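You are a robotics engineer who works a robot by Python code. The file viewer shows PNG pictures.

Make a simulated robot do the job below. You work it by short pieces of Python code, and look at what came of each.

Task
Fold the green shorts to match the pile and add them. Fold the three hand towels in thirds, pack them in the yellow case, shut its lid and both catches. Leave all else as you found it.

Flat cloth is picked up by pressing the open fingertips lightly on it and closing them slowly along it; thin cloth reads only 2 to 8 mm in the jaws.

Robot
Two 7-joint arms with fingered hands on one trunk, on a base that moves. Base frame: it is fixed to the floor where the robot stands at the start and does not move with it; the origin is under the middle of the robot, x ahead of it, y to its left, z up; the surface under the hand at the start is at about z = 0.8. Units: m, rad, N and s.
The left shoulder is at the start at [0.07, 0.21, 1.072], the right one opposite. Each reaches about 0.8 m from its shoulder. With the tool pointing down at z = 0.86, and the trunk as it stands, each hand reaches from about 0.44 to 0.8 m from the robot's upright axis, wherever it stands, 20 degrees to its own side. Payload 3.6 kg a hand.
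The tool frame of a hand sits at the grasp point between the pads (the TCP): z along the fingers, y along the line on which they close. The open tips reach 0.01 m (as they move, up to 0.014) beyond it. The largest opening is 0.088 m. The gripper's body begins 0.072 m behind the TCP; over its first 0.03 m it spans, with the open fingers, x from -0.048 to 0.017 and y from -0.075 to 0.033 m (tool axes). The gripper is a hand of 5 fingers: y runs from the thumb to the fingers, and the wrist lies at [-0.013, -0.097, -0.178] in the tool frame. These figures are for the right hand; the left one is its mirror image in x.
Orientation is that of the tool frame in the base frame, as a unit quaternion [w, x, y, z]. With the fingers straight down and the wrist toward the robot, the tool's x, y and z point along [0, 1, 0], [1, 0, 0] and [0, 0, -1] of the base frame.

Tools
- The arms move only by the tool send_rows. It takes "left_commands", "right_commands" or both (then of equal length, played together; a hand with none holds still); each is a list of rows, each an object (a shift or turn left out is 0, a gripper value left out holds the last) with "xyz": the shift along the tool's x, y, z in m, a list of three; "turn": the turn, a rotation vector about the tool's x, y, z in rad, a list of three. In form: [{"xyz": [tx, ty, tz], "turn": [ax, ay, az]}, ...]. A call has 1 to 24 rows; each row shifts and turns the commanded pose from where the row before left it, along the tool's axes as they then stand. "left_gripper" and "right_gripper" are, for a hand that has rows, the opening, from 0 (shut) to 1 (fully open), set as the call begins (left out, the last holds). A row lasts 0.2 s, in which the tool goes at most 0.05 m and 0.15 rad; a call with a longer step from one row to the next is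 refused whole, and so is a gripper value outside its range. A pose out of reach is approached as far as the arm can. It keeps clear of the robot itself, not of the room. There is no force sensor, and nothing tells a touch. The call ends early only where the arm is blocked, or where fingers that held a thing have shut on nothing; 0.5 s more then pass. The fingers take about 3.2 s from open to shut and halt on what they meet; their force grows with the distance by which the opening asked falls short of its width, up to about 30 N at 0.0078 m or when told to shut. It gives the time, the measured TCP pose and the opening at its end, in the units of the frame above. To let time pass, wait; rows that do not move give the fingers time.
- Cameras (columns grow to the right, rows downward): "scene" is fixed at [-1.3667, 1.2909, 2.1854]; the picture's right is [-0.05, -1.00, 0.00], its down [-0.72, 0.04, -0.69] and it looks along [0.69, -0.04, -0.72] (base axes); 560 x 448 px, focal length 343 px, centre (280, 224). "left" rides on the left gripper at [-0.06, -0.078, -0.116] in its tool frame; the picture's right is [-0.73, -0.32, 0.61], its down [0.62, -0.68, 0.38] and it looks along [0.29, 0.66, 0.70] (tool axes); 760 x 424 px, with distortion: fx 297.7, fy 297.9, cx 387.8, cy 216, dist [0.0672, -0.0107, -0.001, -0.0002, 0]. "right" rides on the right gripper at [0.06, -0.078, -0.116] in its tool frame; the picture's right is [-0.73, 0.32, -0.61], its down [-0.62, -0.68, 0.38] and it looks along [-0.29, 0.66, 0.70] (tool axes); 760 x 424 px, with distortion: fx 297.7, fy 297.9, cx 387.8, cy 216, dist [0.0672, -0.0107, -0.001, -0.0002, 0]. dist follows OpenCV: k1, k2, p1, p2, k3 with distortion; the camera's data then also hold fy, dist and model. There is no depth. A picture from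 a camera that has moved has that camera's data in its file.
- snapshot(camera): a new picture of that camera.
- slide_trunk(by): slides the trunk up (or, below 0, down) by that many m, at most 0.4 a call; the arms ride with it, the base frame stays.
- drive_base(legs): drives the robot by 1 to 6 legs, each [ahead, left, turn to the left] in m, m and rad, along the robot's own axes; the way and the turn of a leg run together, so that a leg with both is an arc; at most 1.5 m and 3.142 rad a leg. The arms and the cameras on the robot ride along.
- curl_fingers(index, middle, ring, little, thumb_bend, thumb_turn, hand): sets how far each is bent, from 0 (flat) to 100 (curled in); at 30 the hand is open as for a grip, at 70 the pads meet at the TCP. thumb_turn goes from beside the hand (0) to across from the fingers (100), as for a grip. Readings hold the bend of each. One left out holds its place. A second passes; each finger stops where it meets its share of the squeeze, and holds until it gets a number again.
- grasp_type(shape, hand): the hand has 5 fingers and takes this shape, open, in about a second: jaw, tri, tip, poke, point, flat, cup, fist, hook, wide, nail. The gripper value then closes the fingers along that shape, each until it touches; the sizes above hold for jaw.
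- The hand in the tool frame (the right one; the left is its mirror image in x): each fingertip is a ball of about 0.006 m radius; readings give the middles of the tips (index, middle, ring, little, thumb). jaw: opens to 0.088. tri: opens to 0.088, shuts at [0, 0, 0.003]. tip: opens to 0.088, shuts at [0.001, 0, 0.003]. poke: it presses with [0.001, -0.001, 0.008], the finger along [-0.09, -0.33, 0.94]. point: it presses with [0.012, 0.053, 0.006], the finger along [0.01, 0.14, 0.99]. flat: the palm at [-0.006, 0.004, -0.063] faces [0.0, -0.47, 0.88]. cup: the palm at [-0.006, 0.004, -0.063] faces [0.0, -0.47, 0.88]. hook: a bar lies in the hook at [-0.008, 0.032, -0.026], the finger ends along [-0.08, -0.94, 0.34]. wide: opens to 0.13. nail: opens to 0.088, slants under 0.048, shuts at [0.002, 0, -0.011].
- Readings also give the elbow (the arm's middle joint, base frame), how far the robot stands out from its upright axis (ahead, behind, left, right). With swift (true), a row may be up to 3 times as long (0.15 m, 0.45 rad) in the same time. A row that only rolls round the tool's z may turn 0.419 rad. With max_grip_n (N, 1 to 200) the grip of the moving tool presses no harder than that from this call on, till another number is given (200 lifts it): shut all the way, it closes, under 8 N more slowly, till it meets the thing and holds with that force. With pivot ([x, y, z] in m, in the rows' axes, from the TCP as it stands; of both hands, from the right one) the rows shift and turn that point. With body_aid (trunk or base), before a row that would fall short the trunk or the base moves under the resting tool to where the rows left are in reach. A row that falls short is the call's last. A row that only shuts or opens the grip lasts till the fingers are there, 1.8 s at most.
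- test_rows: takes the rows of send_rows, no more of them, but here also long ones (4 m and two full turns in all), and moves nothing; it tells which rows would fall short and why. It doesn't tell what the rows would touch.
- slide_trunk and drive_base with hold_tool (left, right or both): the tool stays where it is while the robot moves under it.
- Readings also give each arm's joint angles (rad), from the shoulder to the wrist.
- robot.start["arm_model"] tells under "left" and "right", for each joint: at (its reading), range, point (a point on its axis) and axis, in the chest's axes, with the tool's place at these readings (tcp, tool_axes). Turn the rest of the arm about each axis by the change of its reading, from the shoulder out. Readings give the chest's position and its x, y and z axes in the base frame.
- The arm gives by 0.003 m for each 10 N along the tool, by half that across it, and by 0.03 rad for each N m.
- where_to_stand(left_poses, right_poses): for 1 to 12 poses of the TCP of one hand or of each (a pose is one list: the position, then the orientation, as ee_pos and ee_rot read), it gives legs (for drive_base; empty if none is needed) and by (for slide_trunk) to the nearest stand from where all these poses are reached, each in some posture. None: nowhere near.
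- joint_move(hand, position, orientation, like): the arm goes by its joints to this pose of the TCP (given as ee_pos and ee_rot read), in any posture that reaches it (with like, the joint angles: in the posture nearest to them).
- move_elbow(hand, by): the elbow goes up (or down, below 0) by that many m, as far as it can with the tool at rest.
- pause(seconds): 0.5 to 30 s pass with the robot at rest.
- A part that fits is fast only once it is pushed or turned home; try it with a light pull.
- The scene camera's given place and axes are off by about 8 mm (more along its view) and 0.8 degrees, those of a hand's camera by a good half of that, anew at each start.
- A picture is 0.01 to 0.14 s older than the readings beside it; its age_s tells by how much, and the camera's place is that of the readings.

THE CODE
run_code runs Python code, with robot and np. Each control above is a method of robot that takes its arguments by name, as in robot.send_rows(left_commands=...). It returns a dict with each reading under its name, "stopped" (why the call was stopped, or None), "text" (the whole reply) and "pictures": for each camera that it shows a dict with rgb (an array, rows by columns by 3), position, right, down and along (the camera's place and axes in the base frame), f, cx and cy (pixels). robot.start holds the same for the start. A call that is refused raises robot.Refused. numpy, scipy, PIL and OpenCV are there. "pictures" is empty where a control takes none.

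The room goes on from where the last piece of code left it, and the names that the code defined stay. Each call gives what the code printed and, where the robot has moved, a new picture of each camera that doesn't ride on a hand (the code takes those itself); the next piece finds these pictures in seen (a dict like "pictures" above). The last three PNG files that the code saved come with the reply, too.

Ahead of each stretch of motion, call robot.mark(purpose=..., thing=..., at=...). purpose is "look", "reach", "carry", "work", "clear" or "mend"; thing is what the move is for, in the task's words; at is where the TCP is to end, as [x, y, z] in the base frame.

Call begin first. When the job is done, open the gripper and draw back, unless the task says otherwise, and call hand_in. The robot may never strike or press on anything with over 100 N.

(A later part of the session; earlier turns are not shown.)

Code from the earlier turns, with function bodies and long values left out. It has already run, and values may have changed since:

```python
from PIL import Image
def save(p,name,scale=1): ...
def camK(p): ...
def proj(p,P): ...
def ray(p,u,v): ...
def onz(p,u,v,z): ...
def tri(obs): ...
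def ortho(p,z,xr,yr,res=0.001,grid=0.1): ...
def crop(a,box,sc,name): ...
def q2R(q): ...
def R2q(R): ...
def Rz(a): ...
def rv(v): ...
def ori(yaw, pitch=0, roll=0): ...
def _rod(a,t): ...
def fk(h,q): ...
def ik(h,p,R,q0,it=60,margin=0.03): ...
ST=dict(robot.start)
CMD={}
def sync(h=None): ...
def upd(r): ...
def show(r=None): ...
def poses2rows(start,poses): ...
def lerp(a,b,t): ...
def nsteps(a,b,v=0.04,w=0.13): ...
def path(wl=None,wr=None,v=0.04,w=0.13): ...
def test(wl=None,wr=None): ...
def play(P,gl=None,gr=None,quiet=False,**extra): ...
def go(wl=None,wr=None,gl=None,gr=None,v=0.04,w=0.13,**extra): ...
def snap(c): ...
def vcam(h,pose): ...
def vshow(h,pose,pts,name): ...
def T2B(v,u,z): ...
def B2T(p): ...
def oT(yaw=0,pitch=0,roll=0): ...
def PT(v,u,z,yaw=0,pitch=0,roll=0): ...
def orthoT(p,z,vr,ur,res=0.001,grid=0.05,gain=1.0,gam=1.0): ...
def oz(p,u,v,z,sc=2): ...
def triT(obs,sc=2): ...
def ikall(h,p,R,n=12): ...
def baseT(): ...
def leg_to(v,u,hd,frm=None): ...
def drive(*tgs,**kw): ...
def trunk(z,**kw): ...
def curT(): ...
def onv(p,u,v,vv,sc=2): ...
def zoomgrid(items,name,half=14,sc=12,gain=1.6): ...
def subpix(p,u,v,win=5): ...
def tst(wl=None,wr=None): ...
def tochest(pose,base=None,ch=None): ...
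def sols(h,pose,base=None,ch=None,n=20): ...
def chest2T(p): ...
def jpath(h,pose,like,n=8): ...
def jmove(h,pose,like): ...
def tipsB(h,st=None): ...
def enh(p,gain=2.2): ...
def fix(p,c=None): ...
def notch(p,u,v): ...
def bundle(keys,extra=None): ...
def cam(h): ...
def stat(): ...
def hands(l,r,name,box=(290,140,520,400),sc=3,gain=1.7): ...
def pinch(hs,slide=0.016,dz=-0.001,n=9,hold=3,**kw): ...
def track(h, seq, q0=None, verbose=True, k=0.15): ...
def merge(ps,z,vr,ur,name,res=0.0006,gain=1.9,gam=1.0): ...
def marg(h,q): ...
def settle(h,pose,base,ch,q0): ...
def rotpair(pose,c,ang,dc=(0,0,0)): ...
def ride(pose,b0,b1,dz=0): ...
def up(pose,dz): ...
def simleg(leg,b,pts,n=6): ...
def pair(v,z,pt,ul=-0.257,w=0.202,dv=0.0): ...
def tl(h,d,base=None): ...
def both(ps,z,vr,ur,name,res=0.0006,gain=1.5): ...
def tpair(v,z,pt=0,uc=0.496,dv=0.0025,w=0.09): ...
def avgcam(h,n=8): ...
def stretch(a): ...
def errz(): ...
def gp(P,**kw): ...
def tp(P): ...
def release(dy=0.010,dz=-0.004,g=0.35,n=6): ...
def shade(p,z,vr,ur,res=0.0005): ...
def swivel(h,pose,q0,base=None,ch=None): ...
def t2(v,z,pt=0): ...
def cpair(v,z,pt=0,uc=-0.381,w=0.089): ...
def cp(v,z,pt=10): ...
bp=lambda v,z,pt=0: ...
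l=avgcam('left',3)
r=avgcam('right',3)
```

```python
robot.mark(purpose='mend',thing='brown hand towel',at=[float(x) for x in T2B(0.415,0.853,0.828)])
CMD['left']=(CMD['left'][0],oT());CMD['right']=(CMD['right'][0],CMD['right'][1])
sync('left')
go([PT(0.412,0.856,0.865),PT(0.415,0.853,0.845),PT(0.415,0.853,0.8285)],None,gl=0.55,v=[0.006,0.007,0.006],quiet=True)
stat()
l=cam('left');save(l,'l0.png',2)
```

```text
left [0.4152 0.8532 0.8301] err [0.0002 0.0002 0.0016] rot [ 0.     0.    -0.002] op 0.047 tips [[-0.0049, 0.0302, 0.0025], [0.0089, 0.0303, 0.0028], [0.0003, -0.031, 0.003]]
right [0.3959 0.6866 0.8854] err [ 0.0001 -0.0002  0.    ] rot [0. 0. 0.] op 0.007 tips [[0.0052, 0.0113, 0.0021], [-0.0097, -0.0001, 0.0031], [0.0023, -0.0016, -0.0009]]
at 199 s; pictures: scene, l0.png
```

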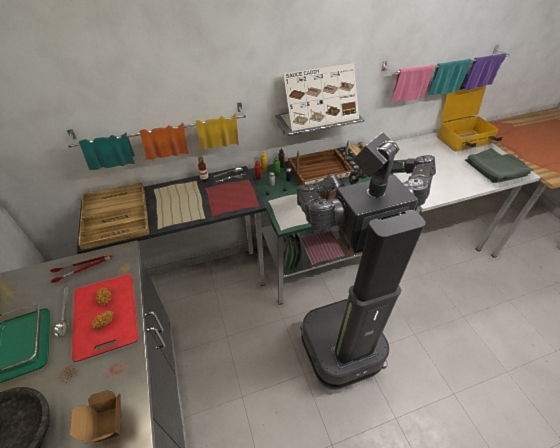

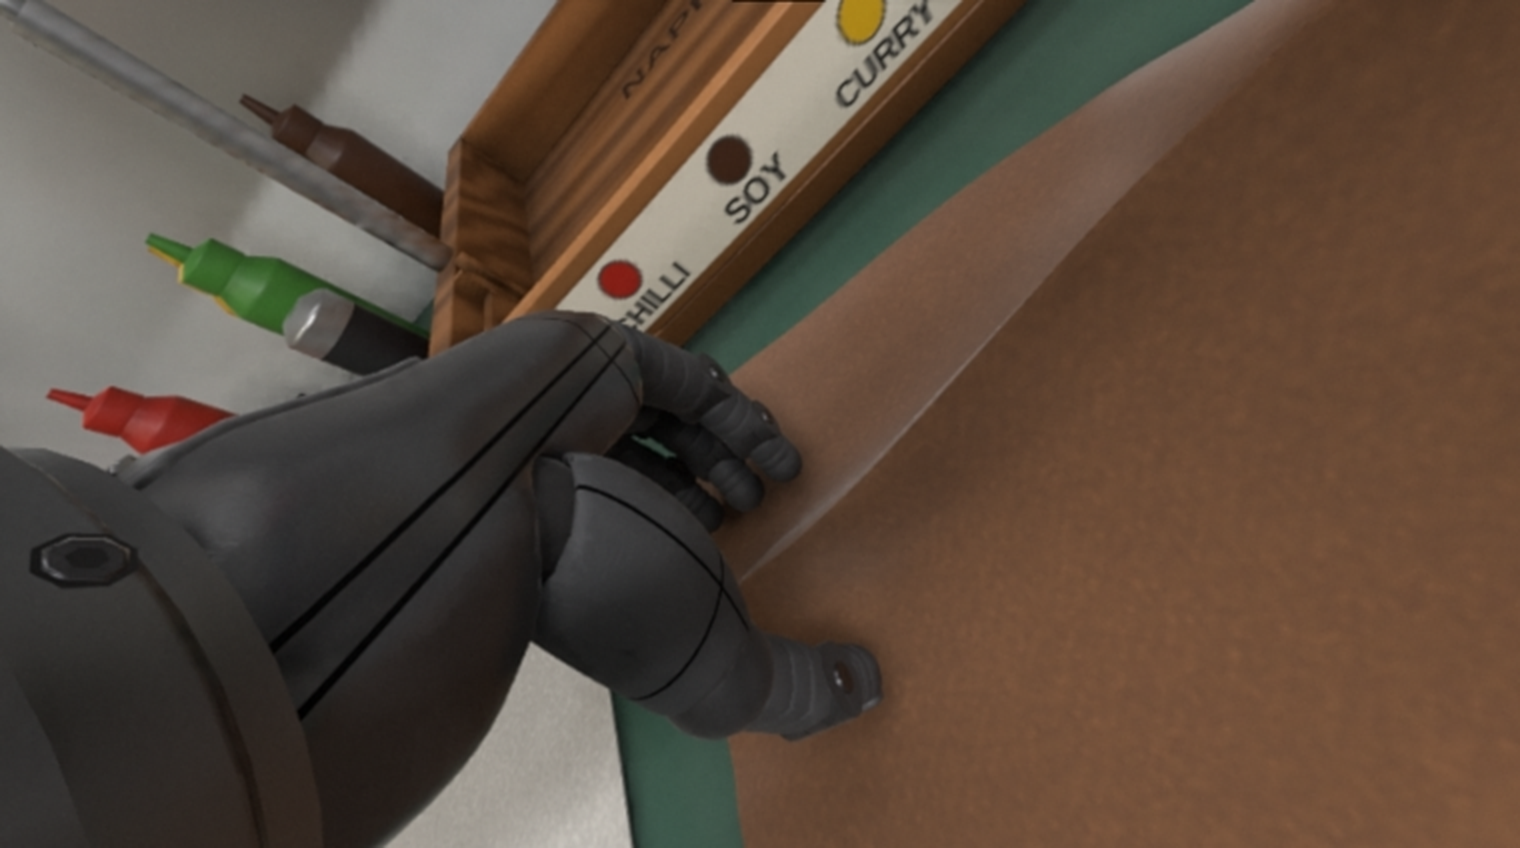

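```python
pinch(['left'],slide=0.0,dz=0.0008,n=10,hold=4,max_grip_n=10)
stat()
l=avgcam('left',3);r=avgcam('right',3);save(l,'l.png',2);save(r,'r.png',2)
```

```text
left [0.4151 0.853  0.8299] err [ 0.0001 -0.      0.0006] rot [ 0.     0.    -0.003] op 0.0099 tips [[-0.0047, 0.0101, 0.0026], [0.0085, 0.0179, 0.0028], [0.0005, -0.0007, 0.0008]]
right [0.3959 0.6867 0.8853] err [ 0.0002 -0.0001 -0.0001] rot [0. 0. 0.] op 0.007 tips [[0.0052, 0.0113, 0.0021], [-0.0097, -0.0001, 0.0031], [0.0023, -0.0016, -0.0009]]
at 204 s; pictures: scene, l.png, r.png
```

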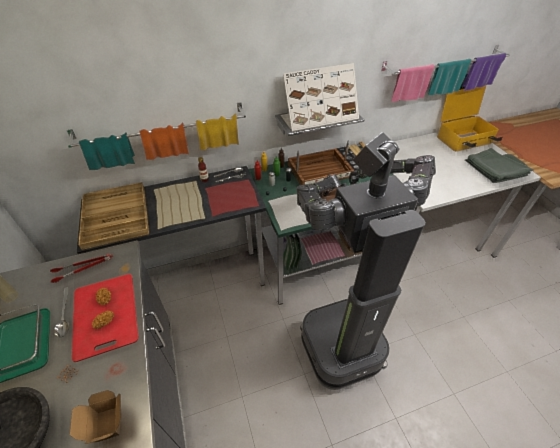

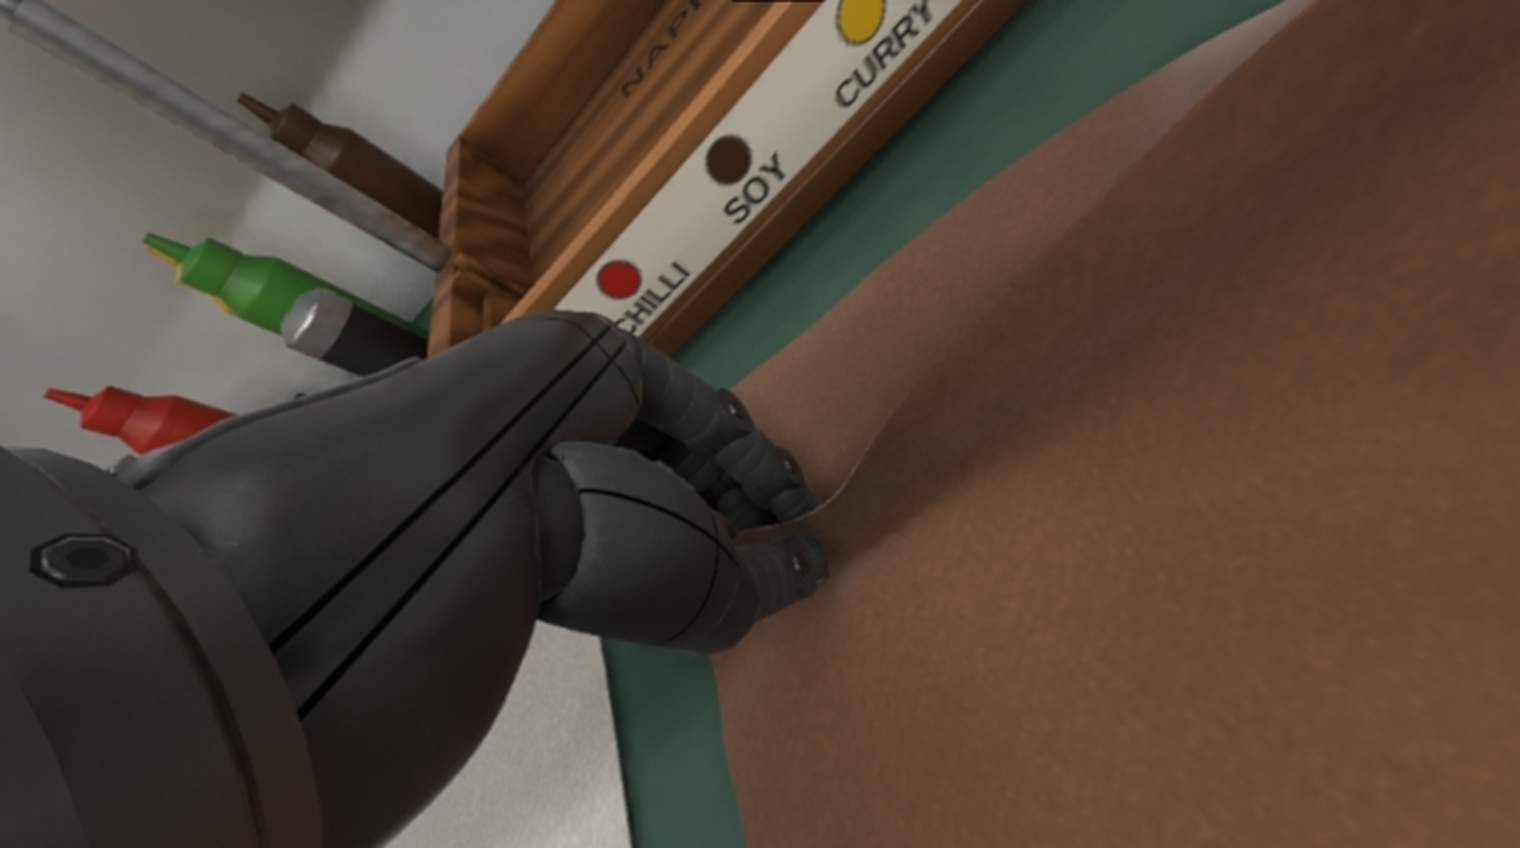

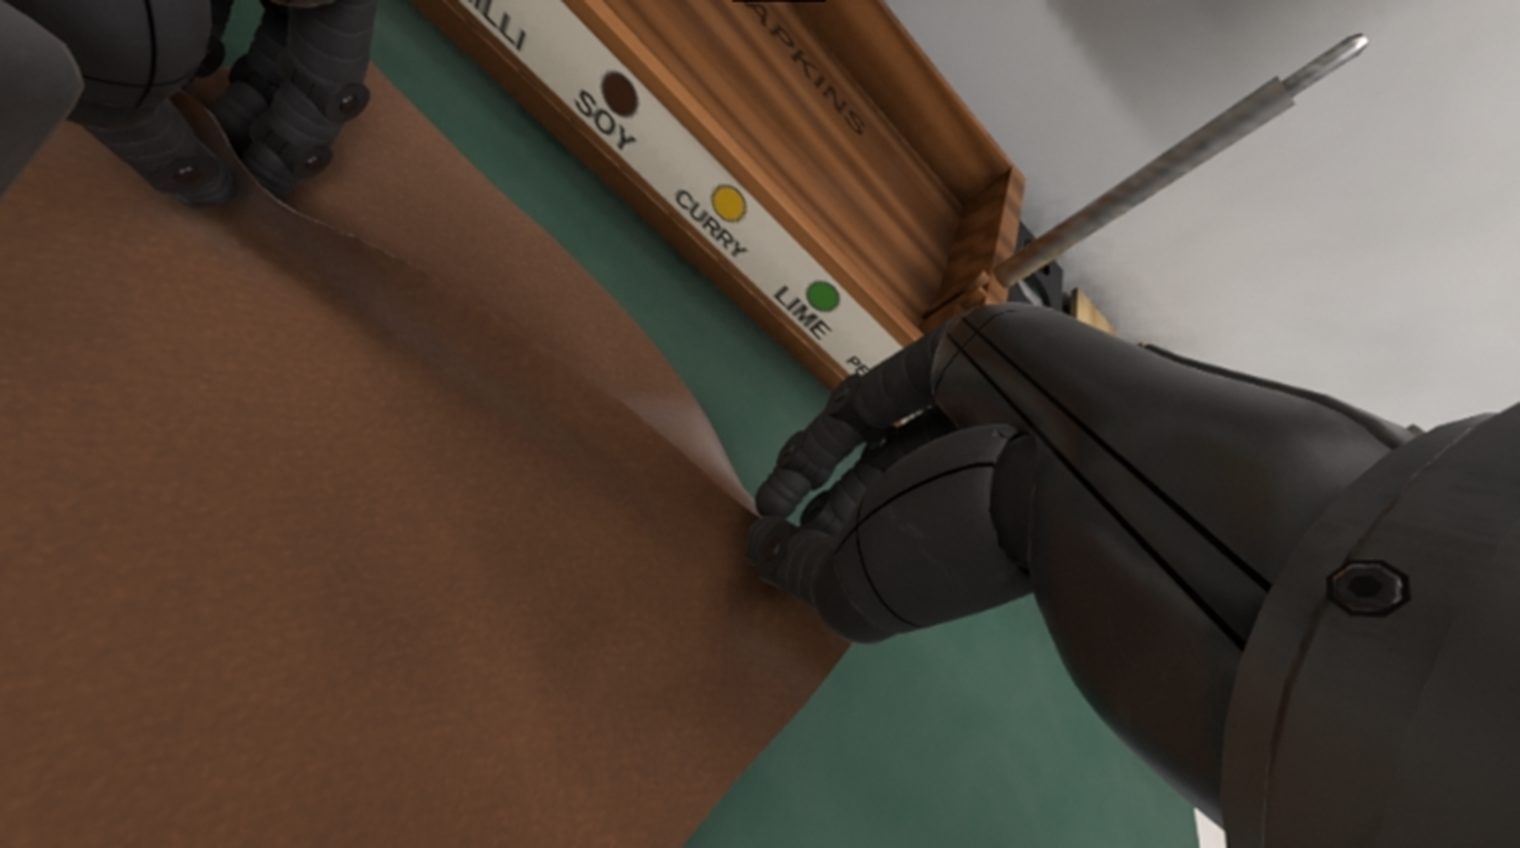

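```python
r=avgcam('right',10);l=avgcam('left',10)
hands(l,r,'h.png',box=(330,210,460,330),sc=6,gain=2.2)
print(ST['right_fingertips'],ST['right_bend'],ST['left_fingertips'],ST['left_bend'])
```

```text
[[0.0052, 0.0113, 0.0021], [-0.0097, -0.0001, 0.0031], [-0.0232, 0.0032, 0.0006], [-0.0359, 0.0048, -0.01], [0.0023, -0.0016, -0.0009]] [68.0, 72.0, 71.0, 71.0, 67.0, 100.0] [[-0.0047, 0.0101, 0.0026], [0.0085, 0.0179, 0.0028], [0.0233, 0.0107, 0.0013], [0.0356, 0.0138, -0.0097], [0.0005, -0.0007, 0.0008]] [67.0, 59.0, 66.0, 66.0, 73.0, 100.0]
at 204 s; pictures: h.png
```

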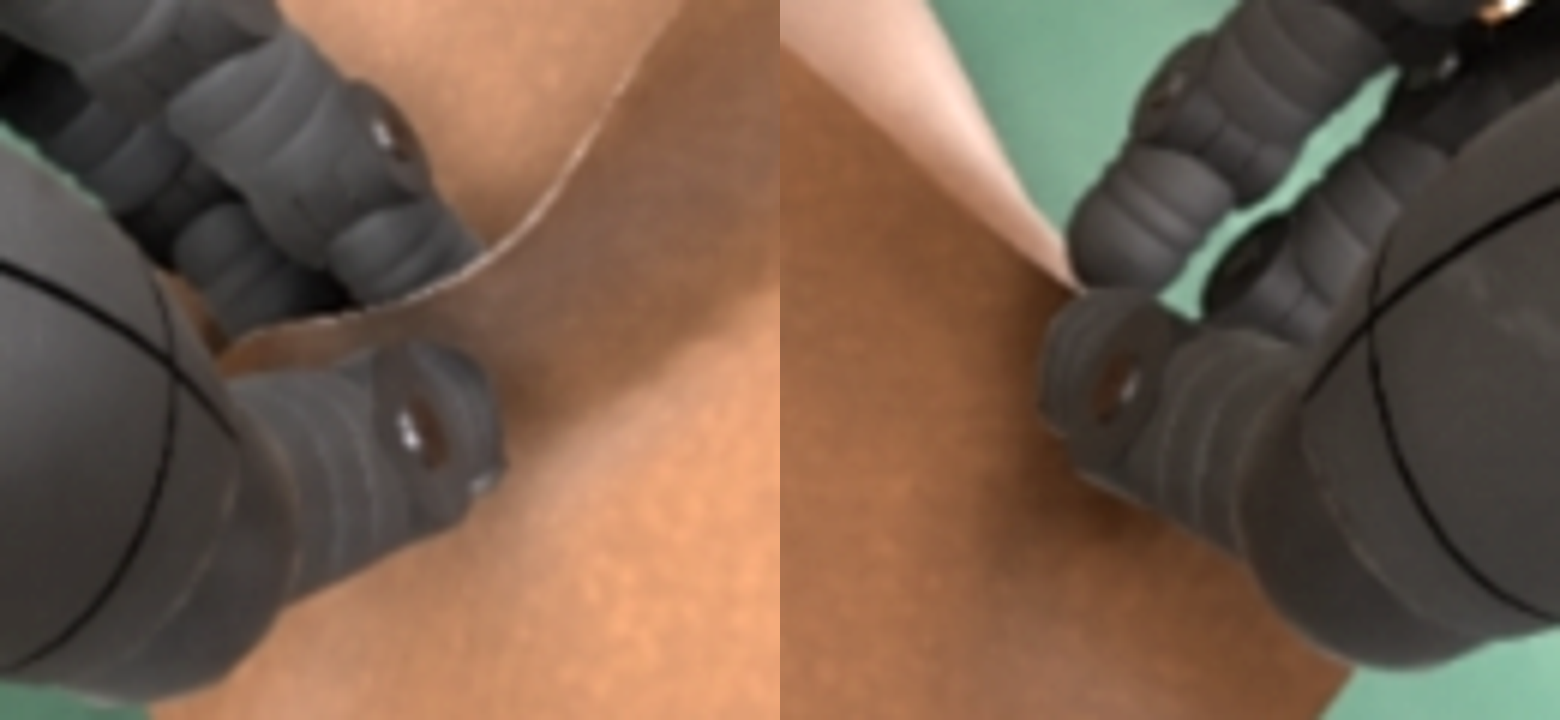

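```python
robot.mark(purpose='carry',thing='brown hand towel',at=[float(x) for x in T2B(0.365,0.770,1.095)])
bp=lambda v,z,pt=0:tpair(v,z,pt,uc=0.770,dv=0.0,w=0.087)
P=[(PT(0.402,0.858,0.885),PT(0.396,0.686,0.892)),bp(0.385,0.96,3),bp(0.368,1.095,10)]
print(tp(P))
r_=gp(P,v=[0.012,0.02,0.03])
stat();print(ST['left_joint angles'],ST['right_joint angles'],ST['chest position'])
l=avgcam('left',3);r=avgcam('right',3);save(l,'l.png',2);save(r,'r.png',2)
```

```text
every row is in reach
left [0.3675 0.8569 1.0947] err [-0.0005 -0.0001 -0.0003] rot [ 0.002 -0.002 -0.002] op 0.0093 tips [[-0.0047, 0.0101, 0.0026], [0.0094, 0.016, 0.0034], [0.0005, -0.0007, 0.0008]]
right [0.3678 0.683  1.0949] err [-0.0002 -0.     -0.0001] rot [0.002 0.001 0.   ] op 0.0029 tips [[0.0038, 0.0103, 0.0023], [-0.0082, -0.0022, 0.0031], [0.0031, 0.0002, -0.0008]]
[1.929, 0.091, -1.923, 1.656, 1.049, -1.255, 1.737] [1.665, 1.136, -1.635, 2.059, 0.906, -1.114, 1.096] [-0.4252, 0.8479, 1.241]
at 209 s; pictures: scene, l.png, r.png
```

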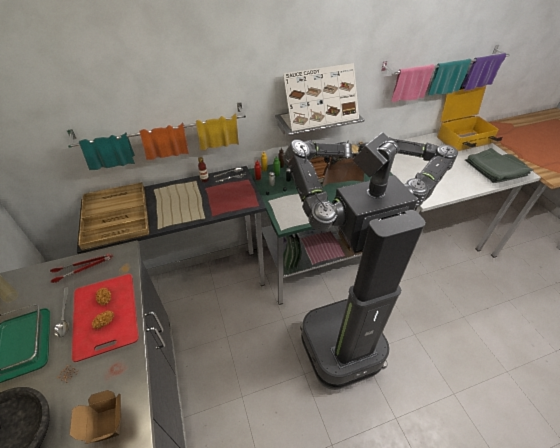

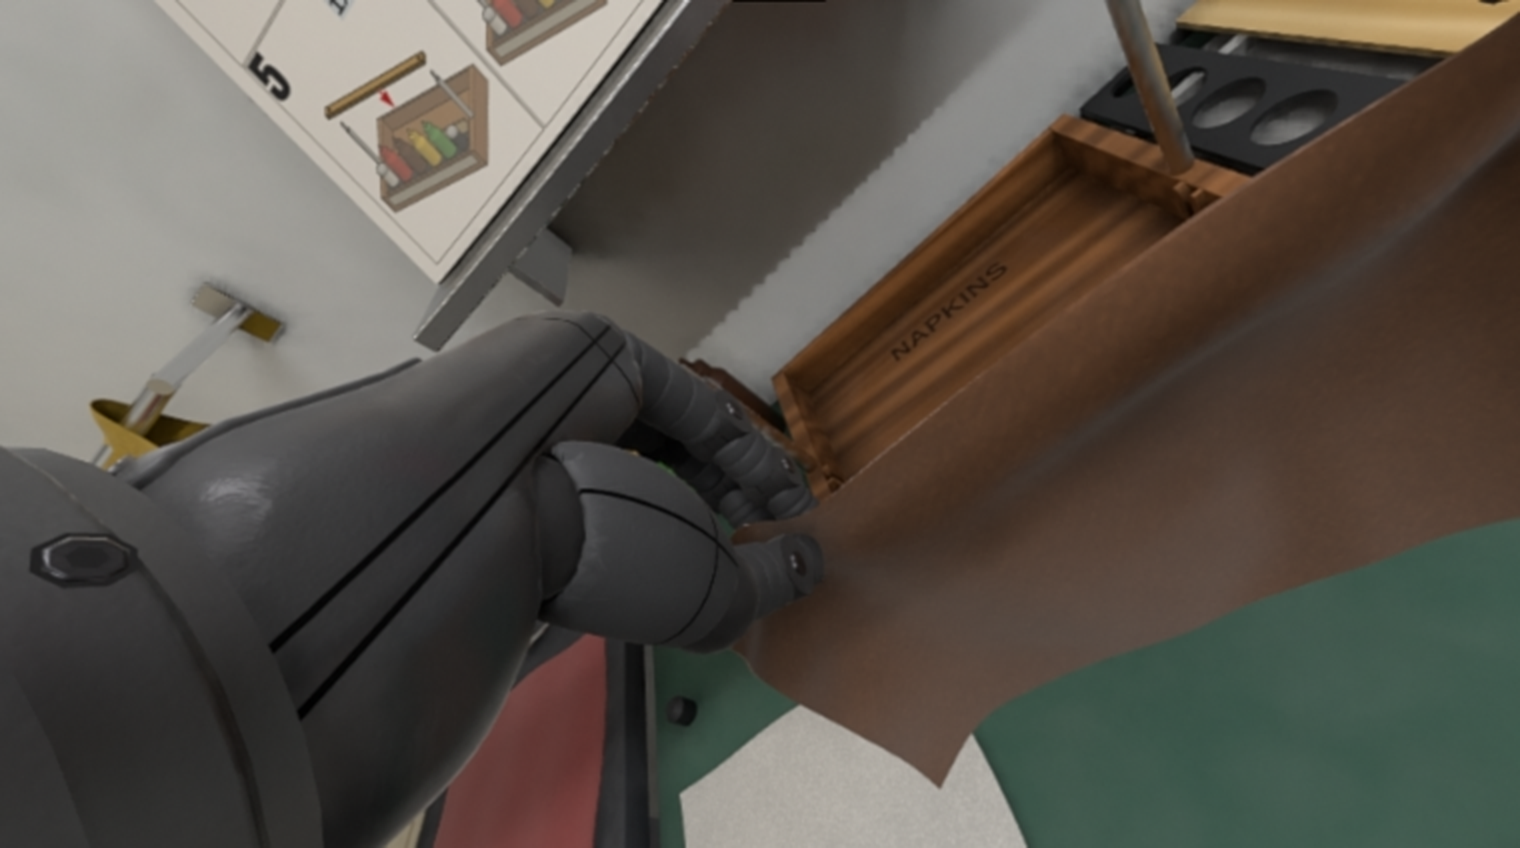

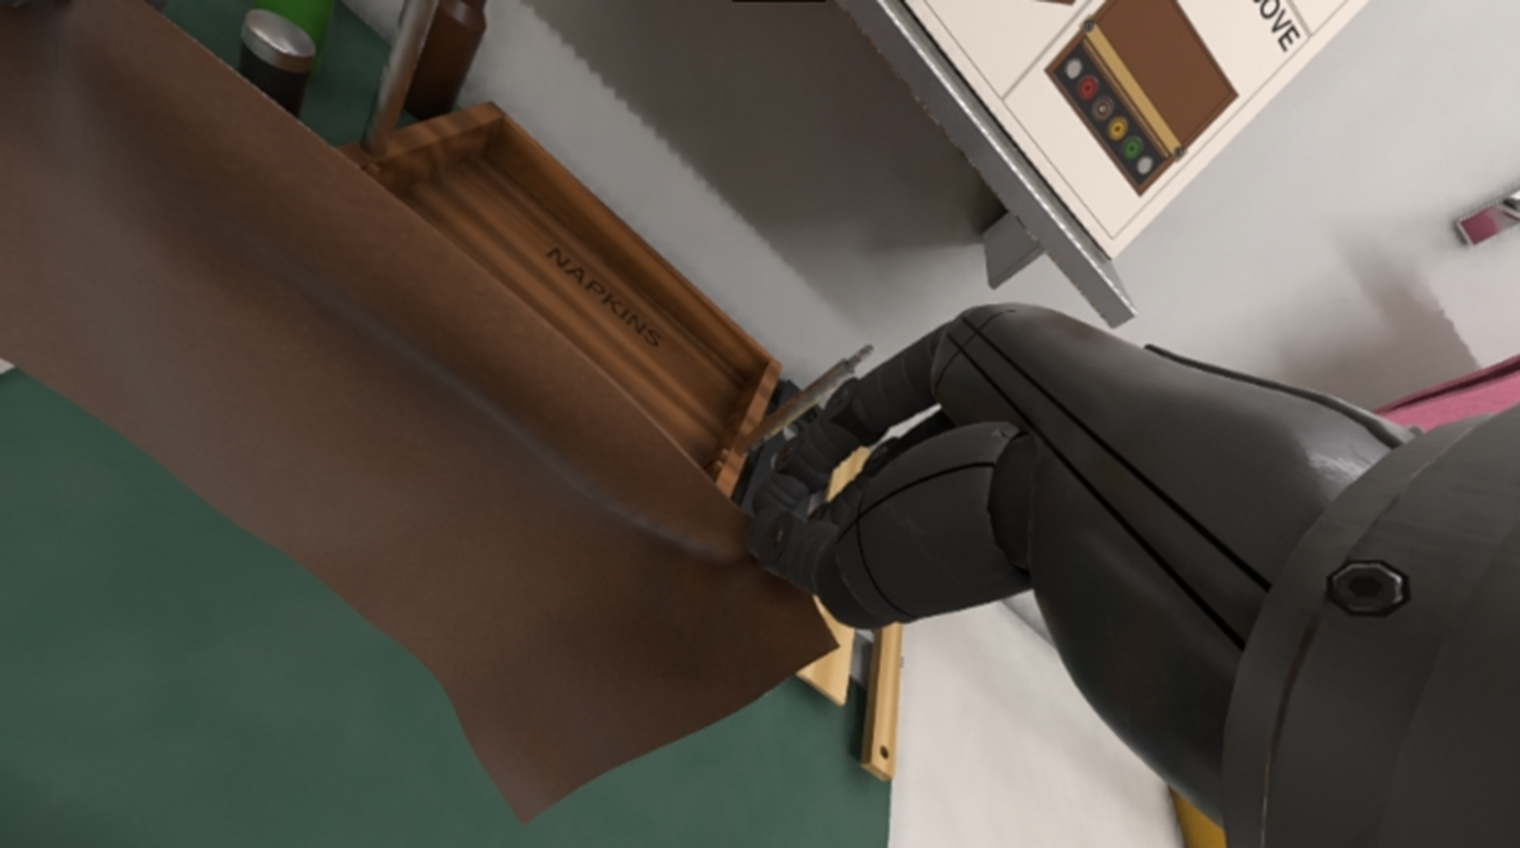

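```python
def dense(pts,n=30):
    pts=np.array(pts,float);return np.vstack([np.linspace(a,b,n,endpoint=False) for a,b in zip(pts[:-1],pts[1:])]+[pts[-1:]])
def curve(p,pp,q,qq):
    Q=dense(qq);out=[]
    for a in pp:
        best=min(((triT([(p,*a),(q,*b)]),tuple(b)) for b in Q),key=lambda t:t[0][1][0])
        print(a,np.round(best[1]),best[0])
curve(l,[(1100,664),(1200,622),(1300,582),(1400,548),(1500,522)],r,[(0,360),(100,420),(240,528),(330,590),(420,660),(455,705),(525,824)])
print('ridge');curve(l,[(900,440),(1000,366),(1200,215),(1400,88)],r,[(150,0),(330,145),(500,285),(640,410),(740,505)])
hands(l,r,'h.png',box=(330,210,460,330),sc=6,gain=2.2)
```

```text
(1100, 664) [405. 648.] (array([0.162 , 0.7597, 1.4818]), [0.0, 0.0])
(1200, 622) [390. 637.] (array([-1.0354,  0.8384,  4.6908]), [0.0001, 0.0001])
(1300, 582) [393. 639.] (array([0.4534, 0.7286, 0.6959]), [0.0, 0.0])
(1400, 548) [427. 669.] (array([0.396 , 0.7109, 0.8386]), [0.0, 0.0])
(1500, 522) [449. 698.] (array([0.3655, 0.7035, 0.9091]), [0.0, 0.0])
ridge
(900, 440) [216.  53.] (array([0.3565, 0.8148, 1.1153]), [0.0, 0.0])
(1000, 366) [347. 159.] (array([0.3514, 0.7921, 1.1197]), [0.0, 0.0])
(1200, 215) [635. 406.] (array([0.406 , 0.7291, 1.0645]), [0.0, 0.0])
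(1400, 88) [607. 381.] (array([0.3356, 0.7425, 1.132 ]), [0.0, 0.0])
at 209 s; pictures: h.png
```

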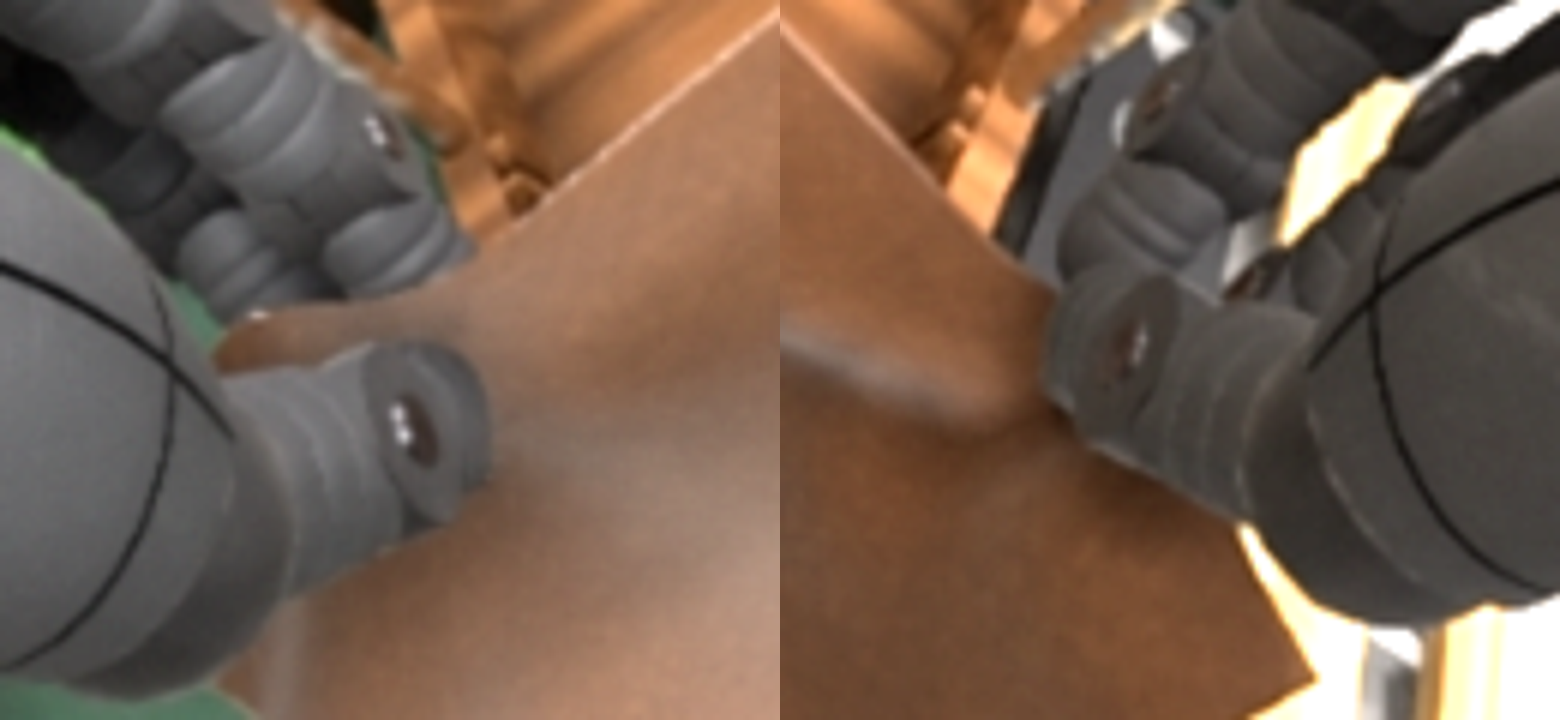

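```python
print(oz(l,940,787,0.935),oz(r,525,824,0.93),oz(l,1300,582,0.935),oz(r,240,528,0.935))
robot.mark(purpose='carry',thing='brown hand towel',at=[float(x) for x in T2B(0.647,-0.381,1.095)])
drive((-0.12,-0.06,0),(0.09,-0.217,0))
stat()
l=avgcam('left',3);r=avgcam('right',3);save(l,'l.png',2);save(r,'r.png',2)
```

```text
[0.3633 0.9145 0.935 ] [0.3349 0.6569 0.93  ] [0.367  0.7609 0.935 ] [0.3721 0.7987 0.935 ]
legs [[ 0.068 -0.994 -0.002]
 [ 0.21  -0.157  0.   ]] now [ 0.0901 -0.2202 -0.3739] None
left [ 0.6437 -0.2997  1.0941] err [0. 0. 0.] rot [0. 0. 0.] op 0.0093 tips [[-0.0047, 0.0101, 0.0026], [0.0094, 0.016, 0.0034], [0.0005, -0.0007, 0.0008]]
right [ 0.6423 -0.4735  1.0935] err [0. 0. 0.] rot [0. 0. 0.] op 0.0019 tips [[0.0038, 0.0103, 0.0023], [-0.009, -0.0025, 0.0028], [0.0026, 0.0014, -0.0016]]
at 217 s; pictures: scene, l.png, r.png
```

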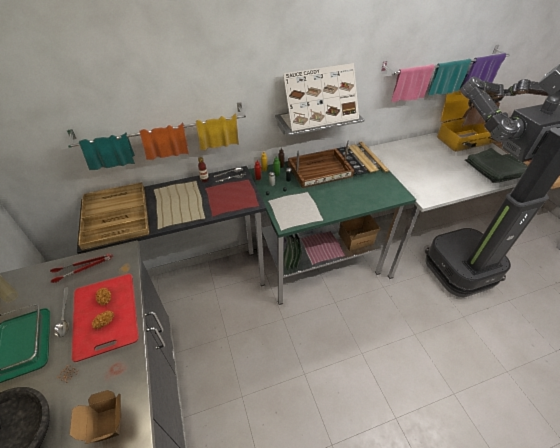

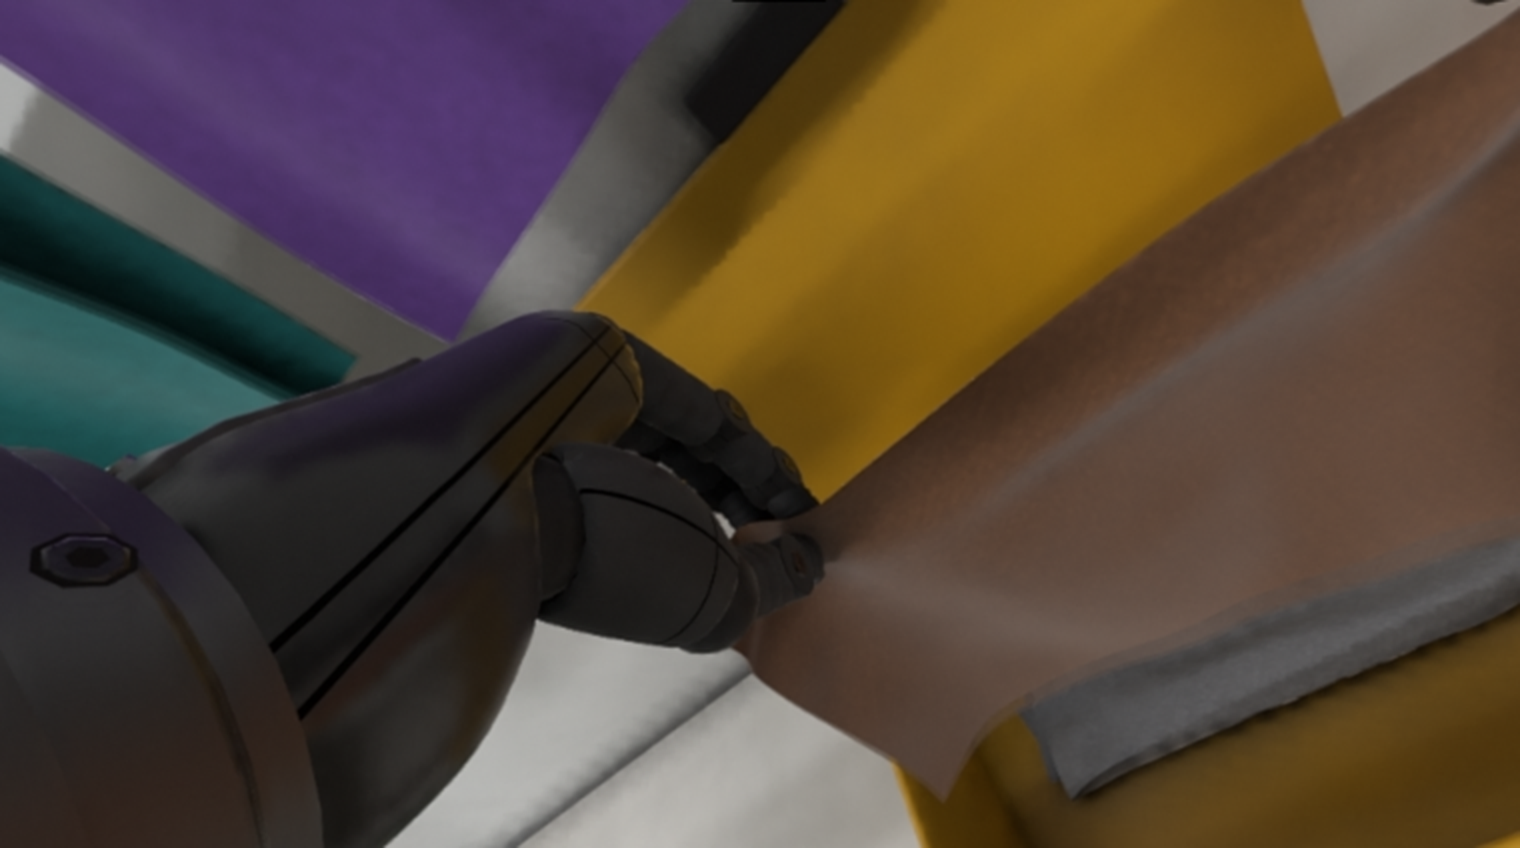

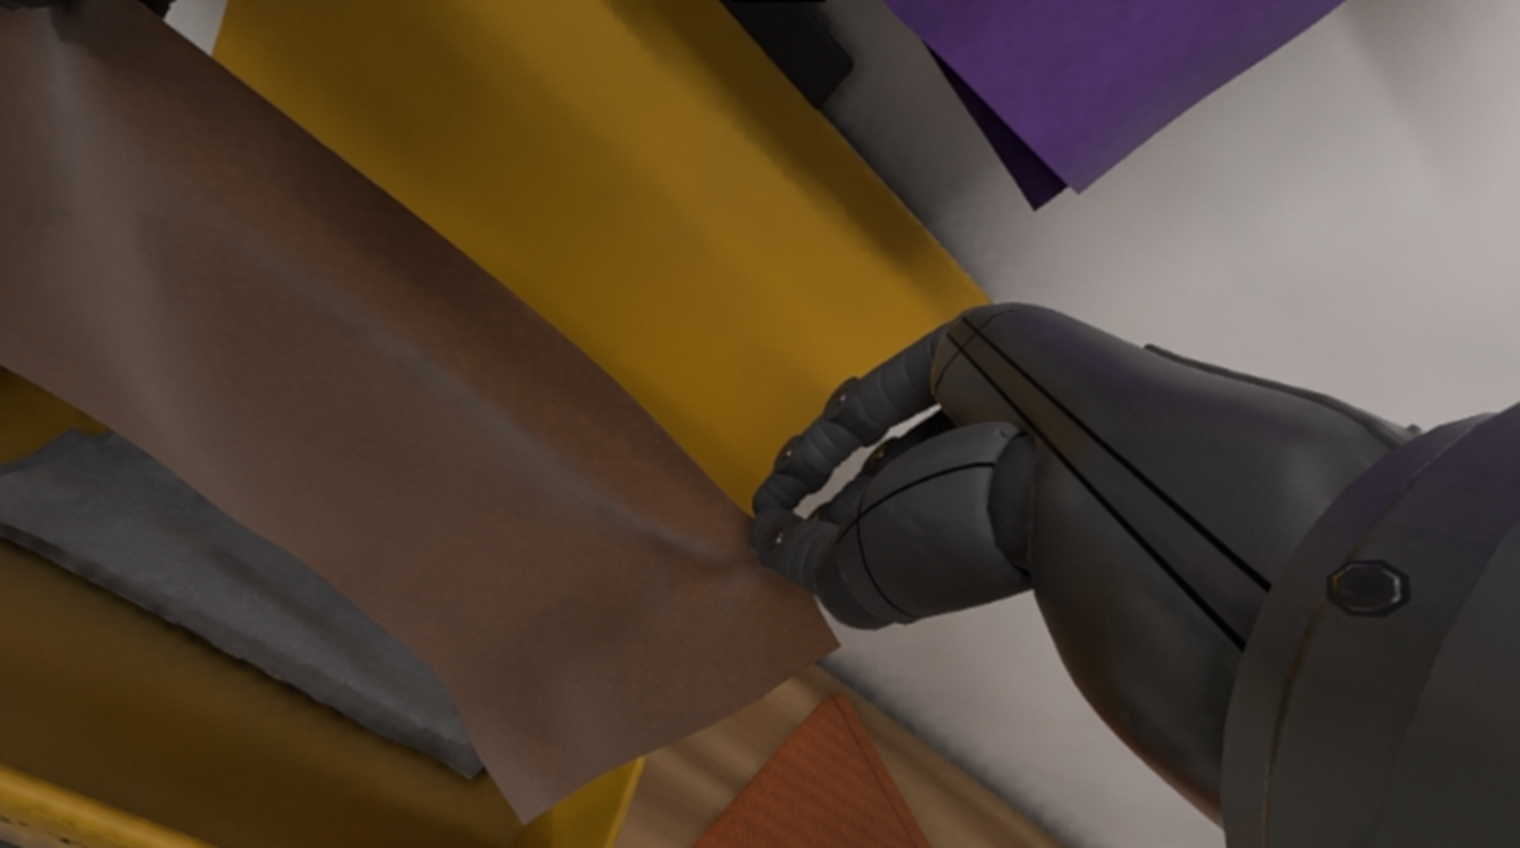

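```python
print(oz(l,1075,797,0.822),oz(r,472,778,0.822))
cb=lambda v,z,pt=10:cpair(v,z,pt,uc=-0.382,w=0.087)
P1=[cb(0.68,1.05),cb(0.734,1.002),cb(0.732,0.974),cb(0.684,0.941),cb(0.632,0.915)]
P2=[cb(0.641,0.905,9),cb(0.675,0.883,6),cb(0.703,0.859,3),cb(0.710,0.848,2)]
t=tp(P1+P2);print(t)
if t.startswith('every row'):
    robot.mark(purpose='work',thing='brown hand towel',at=[float(x) for x in T2B(0.708,-0.382,0.845)])
    gp(P1,v=[0.022,0.02,0.012,0.015,0.015])
    stat()
    l=avgcam('left',3);r=avgcam('right',3);save(l,'l.png',2);save(r,'r.png',2)
    Image.fromarray(enh(l,1.6)).resize((1520,848),Image.LANCZOS).save('l.png');Image.fromarray(enh(r,1.6)).resize((1520,848),Image.LANCZOS).save('r.png')
```

```text
[ 0.6455 -0.2591  0.822 ] [ 0.6423 -0.4969  0.822 ]
every row is in reach
left [ 0.6308 -0.2941  0.9161] err [-0.0012  0.0009  0.0011] rot [-0.004 -0.003 -0.   ] op 0.0093 tips [[-0.0047, 0.0101, 0.0026], [0.0094, 0.016, 0.0034], [0.0005, -0.0007, 0.0008]]
right [ 0.6313 -0.468   0.9162] err [-0.0007  0.001   0.0012] rot [-0.004 -0.     0.003] op 0.0016 tips [[0.0038, 0.0103, 0.0023], [-0.009, -0.0025, 0.0028], [0.0026, 0.0014, -0.0016]]
at 222 s; pictures: scene, l.png, r.png
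```

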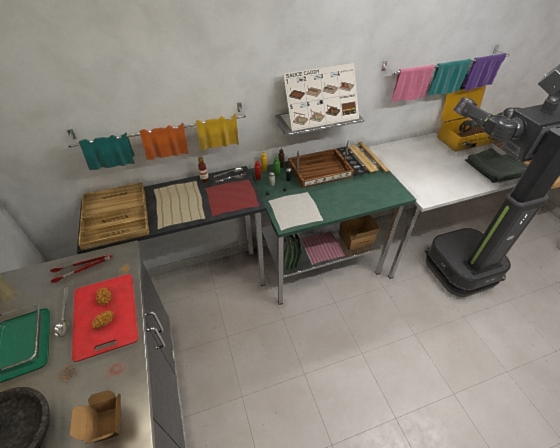

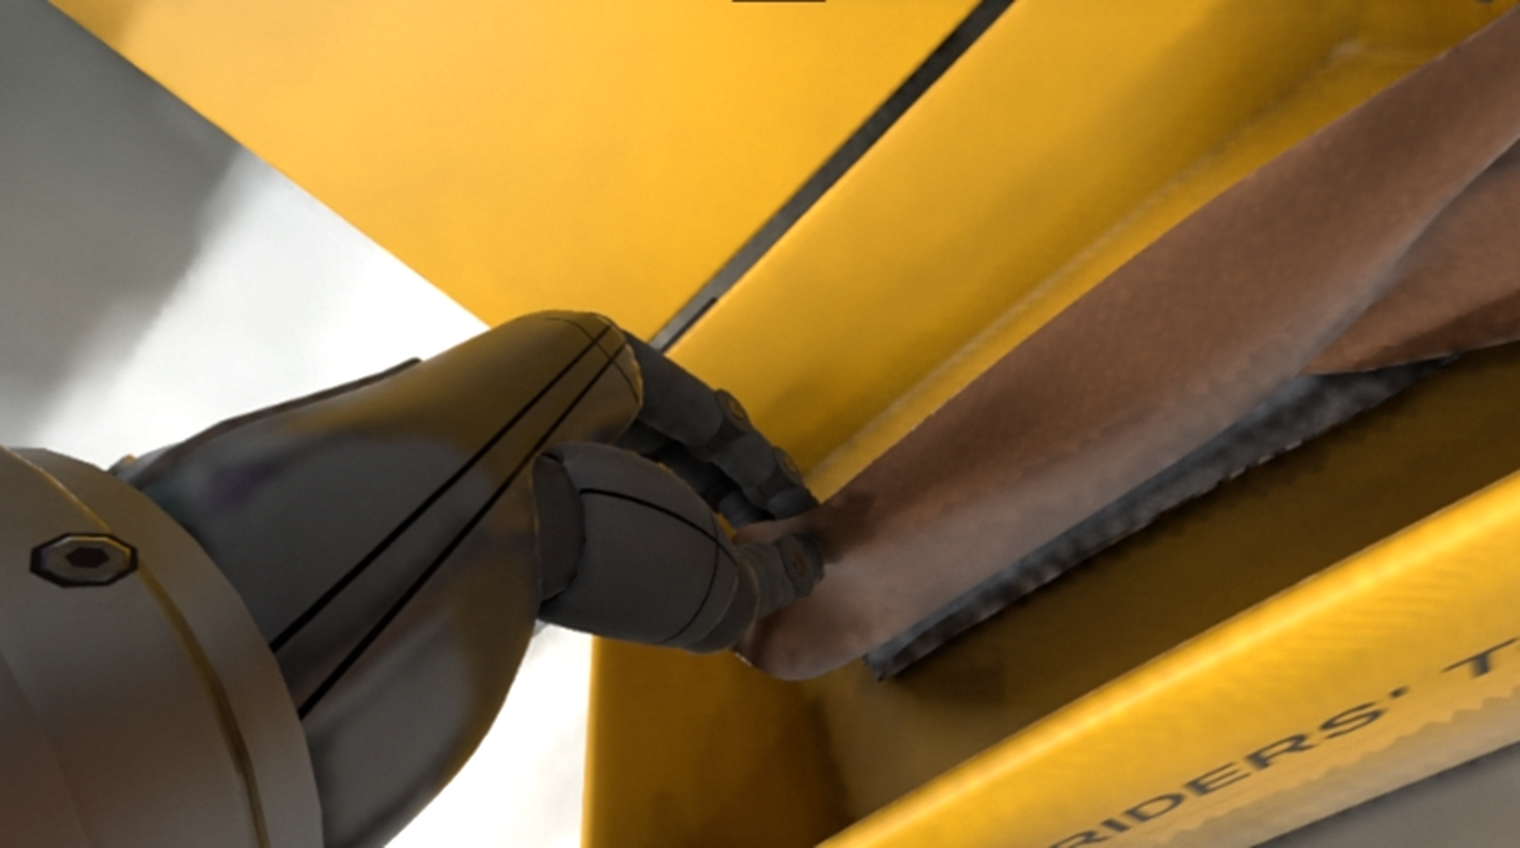

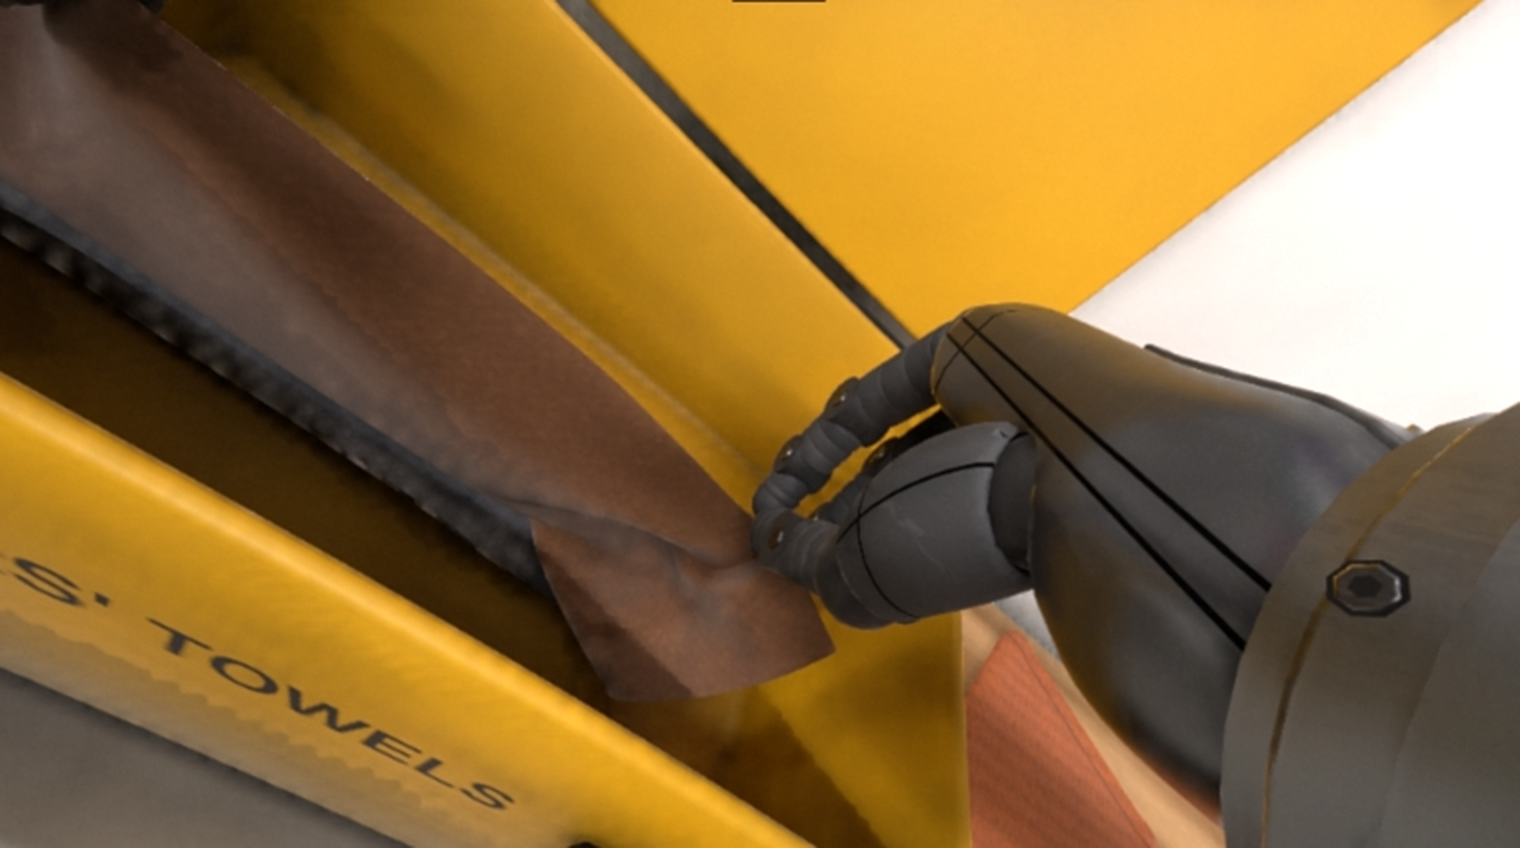

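```python
l=avgcam('left',10);r=avgcam('right',10)
print(triT([(l,1305,372),(r,533,518)]))
for z in(0.81,0.825,0.84,0.86): print(z,oz(r,610,697,z),oz(r,695,695,z),oz(l,790,680,z),oz(l,1000,575,z),oz(r,250,350,z))
crop(enh(r,2.4),(220,220,440,370),7,'c1.png')
crop(enh(l,2.4),(560,60,760,230),7,'c2.png')
```

```text
(array([ 0.6507, -0.4215,  0.8327]), [0.0016, 0.0016])
0.81 [ 0.6263 -0.4821  0.81  ] [ 0.6437 -0.5141  0.81  ] [ 0.6725 -0.2114  0.81  ] [ 0.6595 -0.3151  0.81  ] [ 0.6618 -0.3242  0.81  ]
0.825 [ 0.6193 -0.4766  0.825 ] [ 0.6355 -0.5062  0.825 ] [ 0.6627 -0.2216  0.825 ] [ 0.6506 -0.3179  0.825 ] [ 0.6523 -0.3301  0.825 ]
0.84 [ 0.6124 -0.4711  0.84  ] [ 0.6273 -0.4984  0.84  ] [ 0.6528 -0.2317  0.84  ] [ 0.6417 -0.3207  0.84  ] [ 0.6428 -0.336   0.84  ]
0.86 [ 0.6031 -0.4637  0.86  ] [ 0.6163 -0.4879  0.86  ] [ 0.6397 -0.2453  0.86  ] [ 0.6298 -0.3244  0.86  ] [ 0.6301 -0.3438  0.86  ]
at 222 s; pictures: c1.png, c2.png
```

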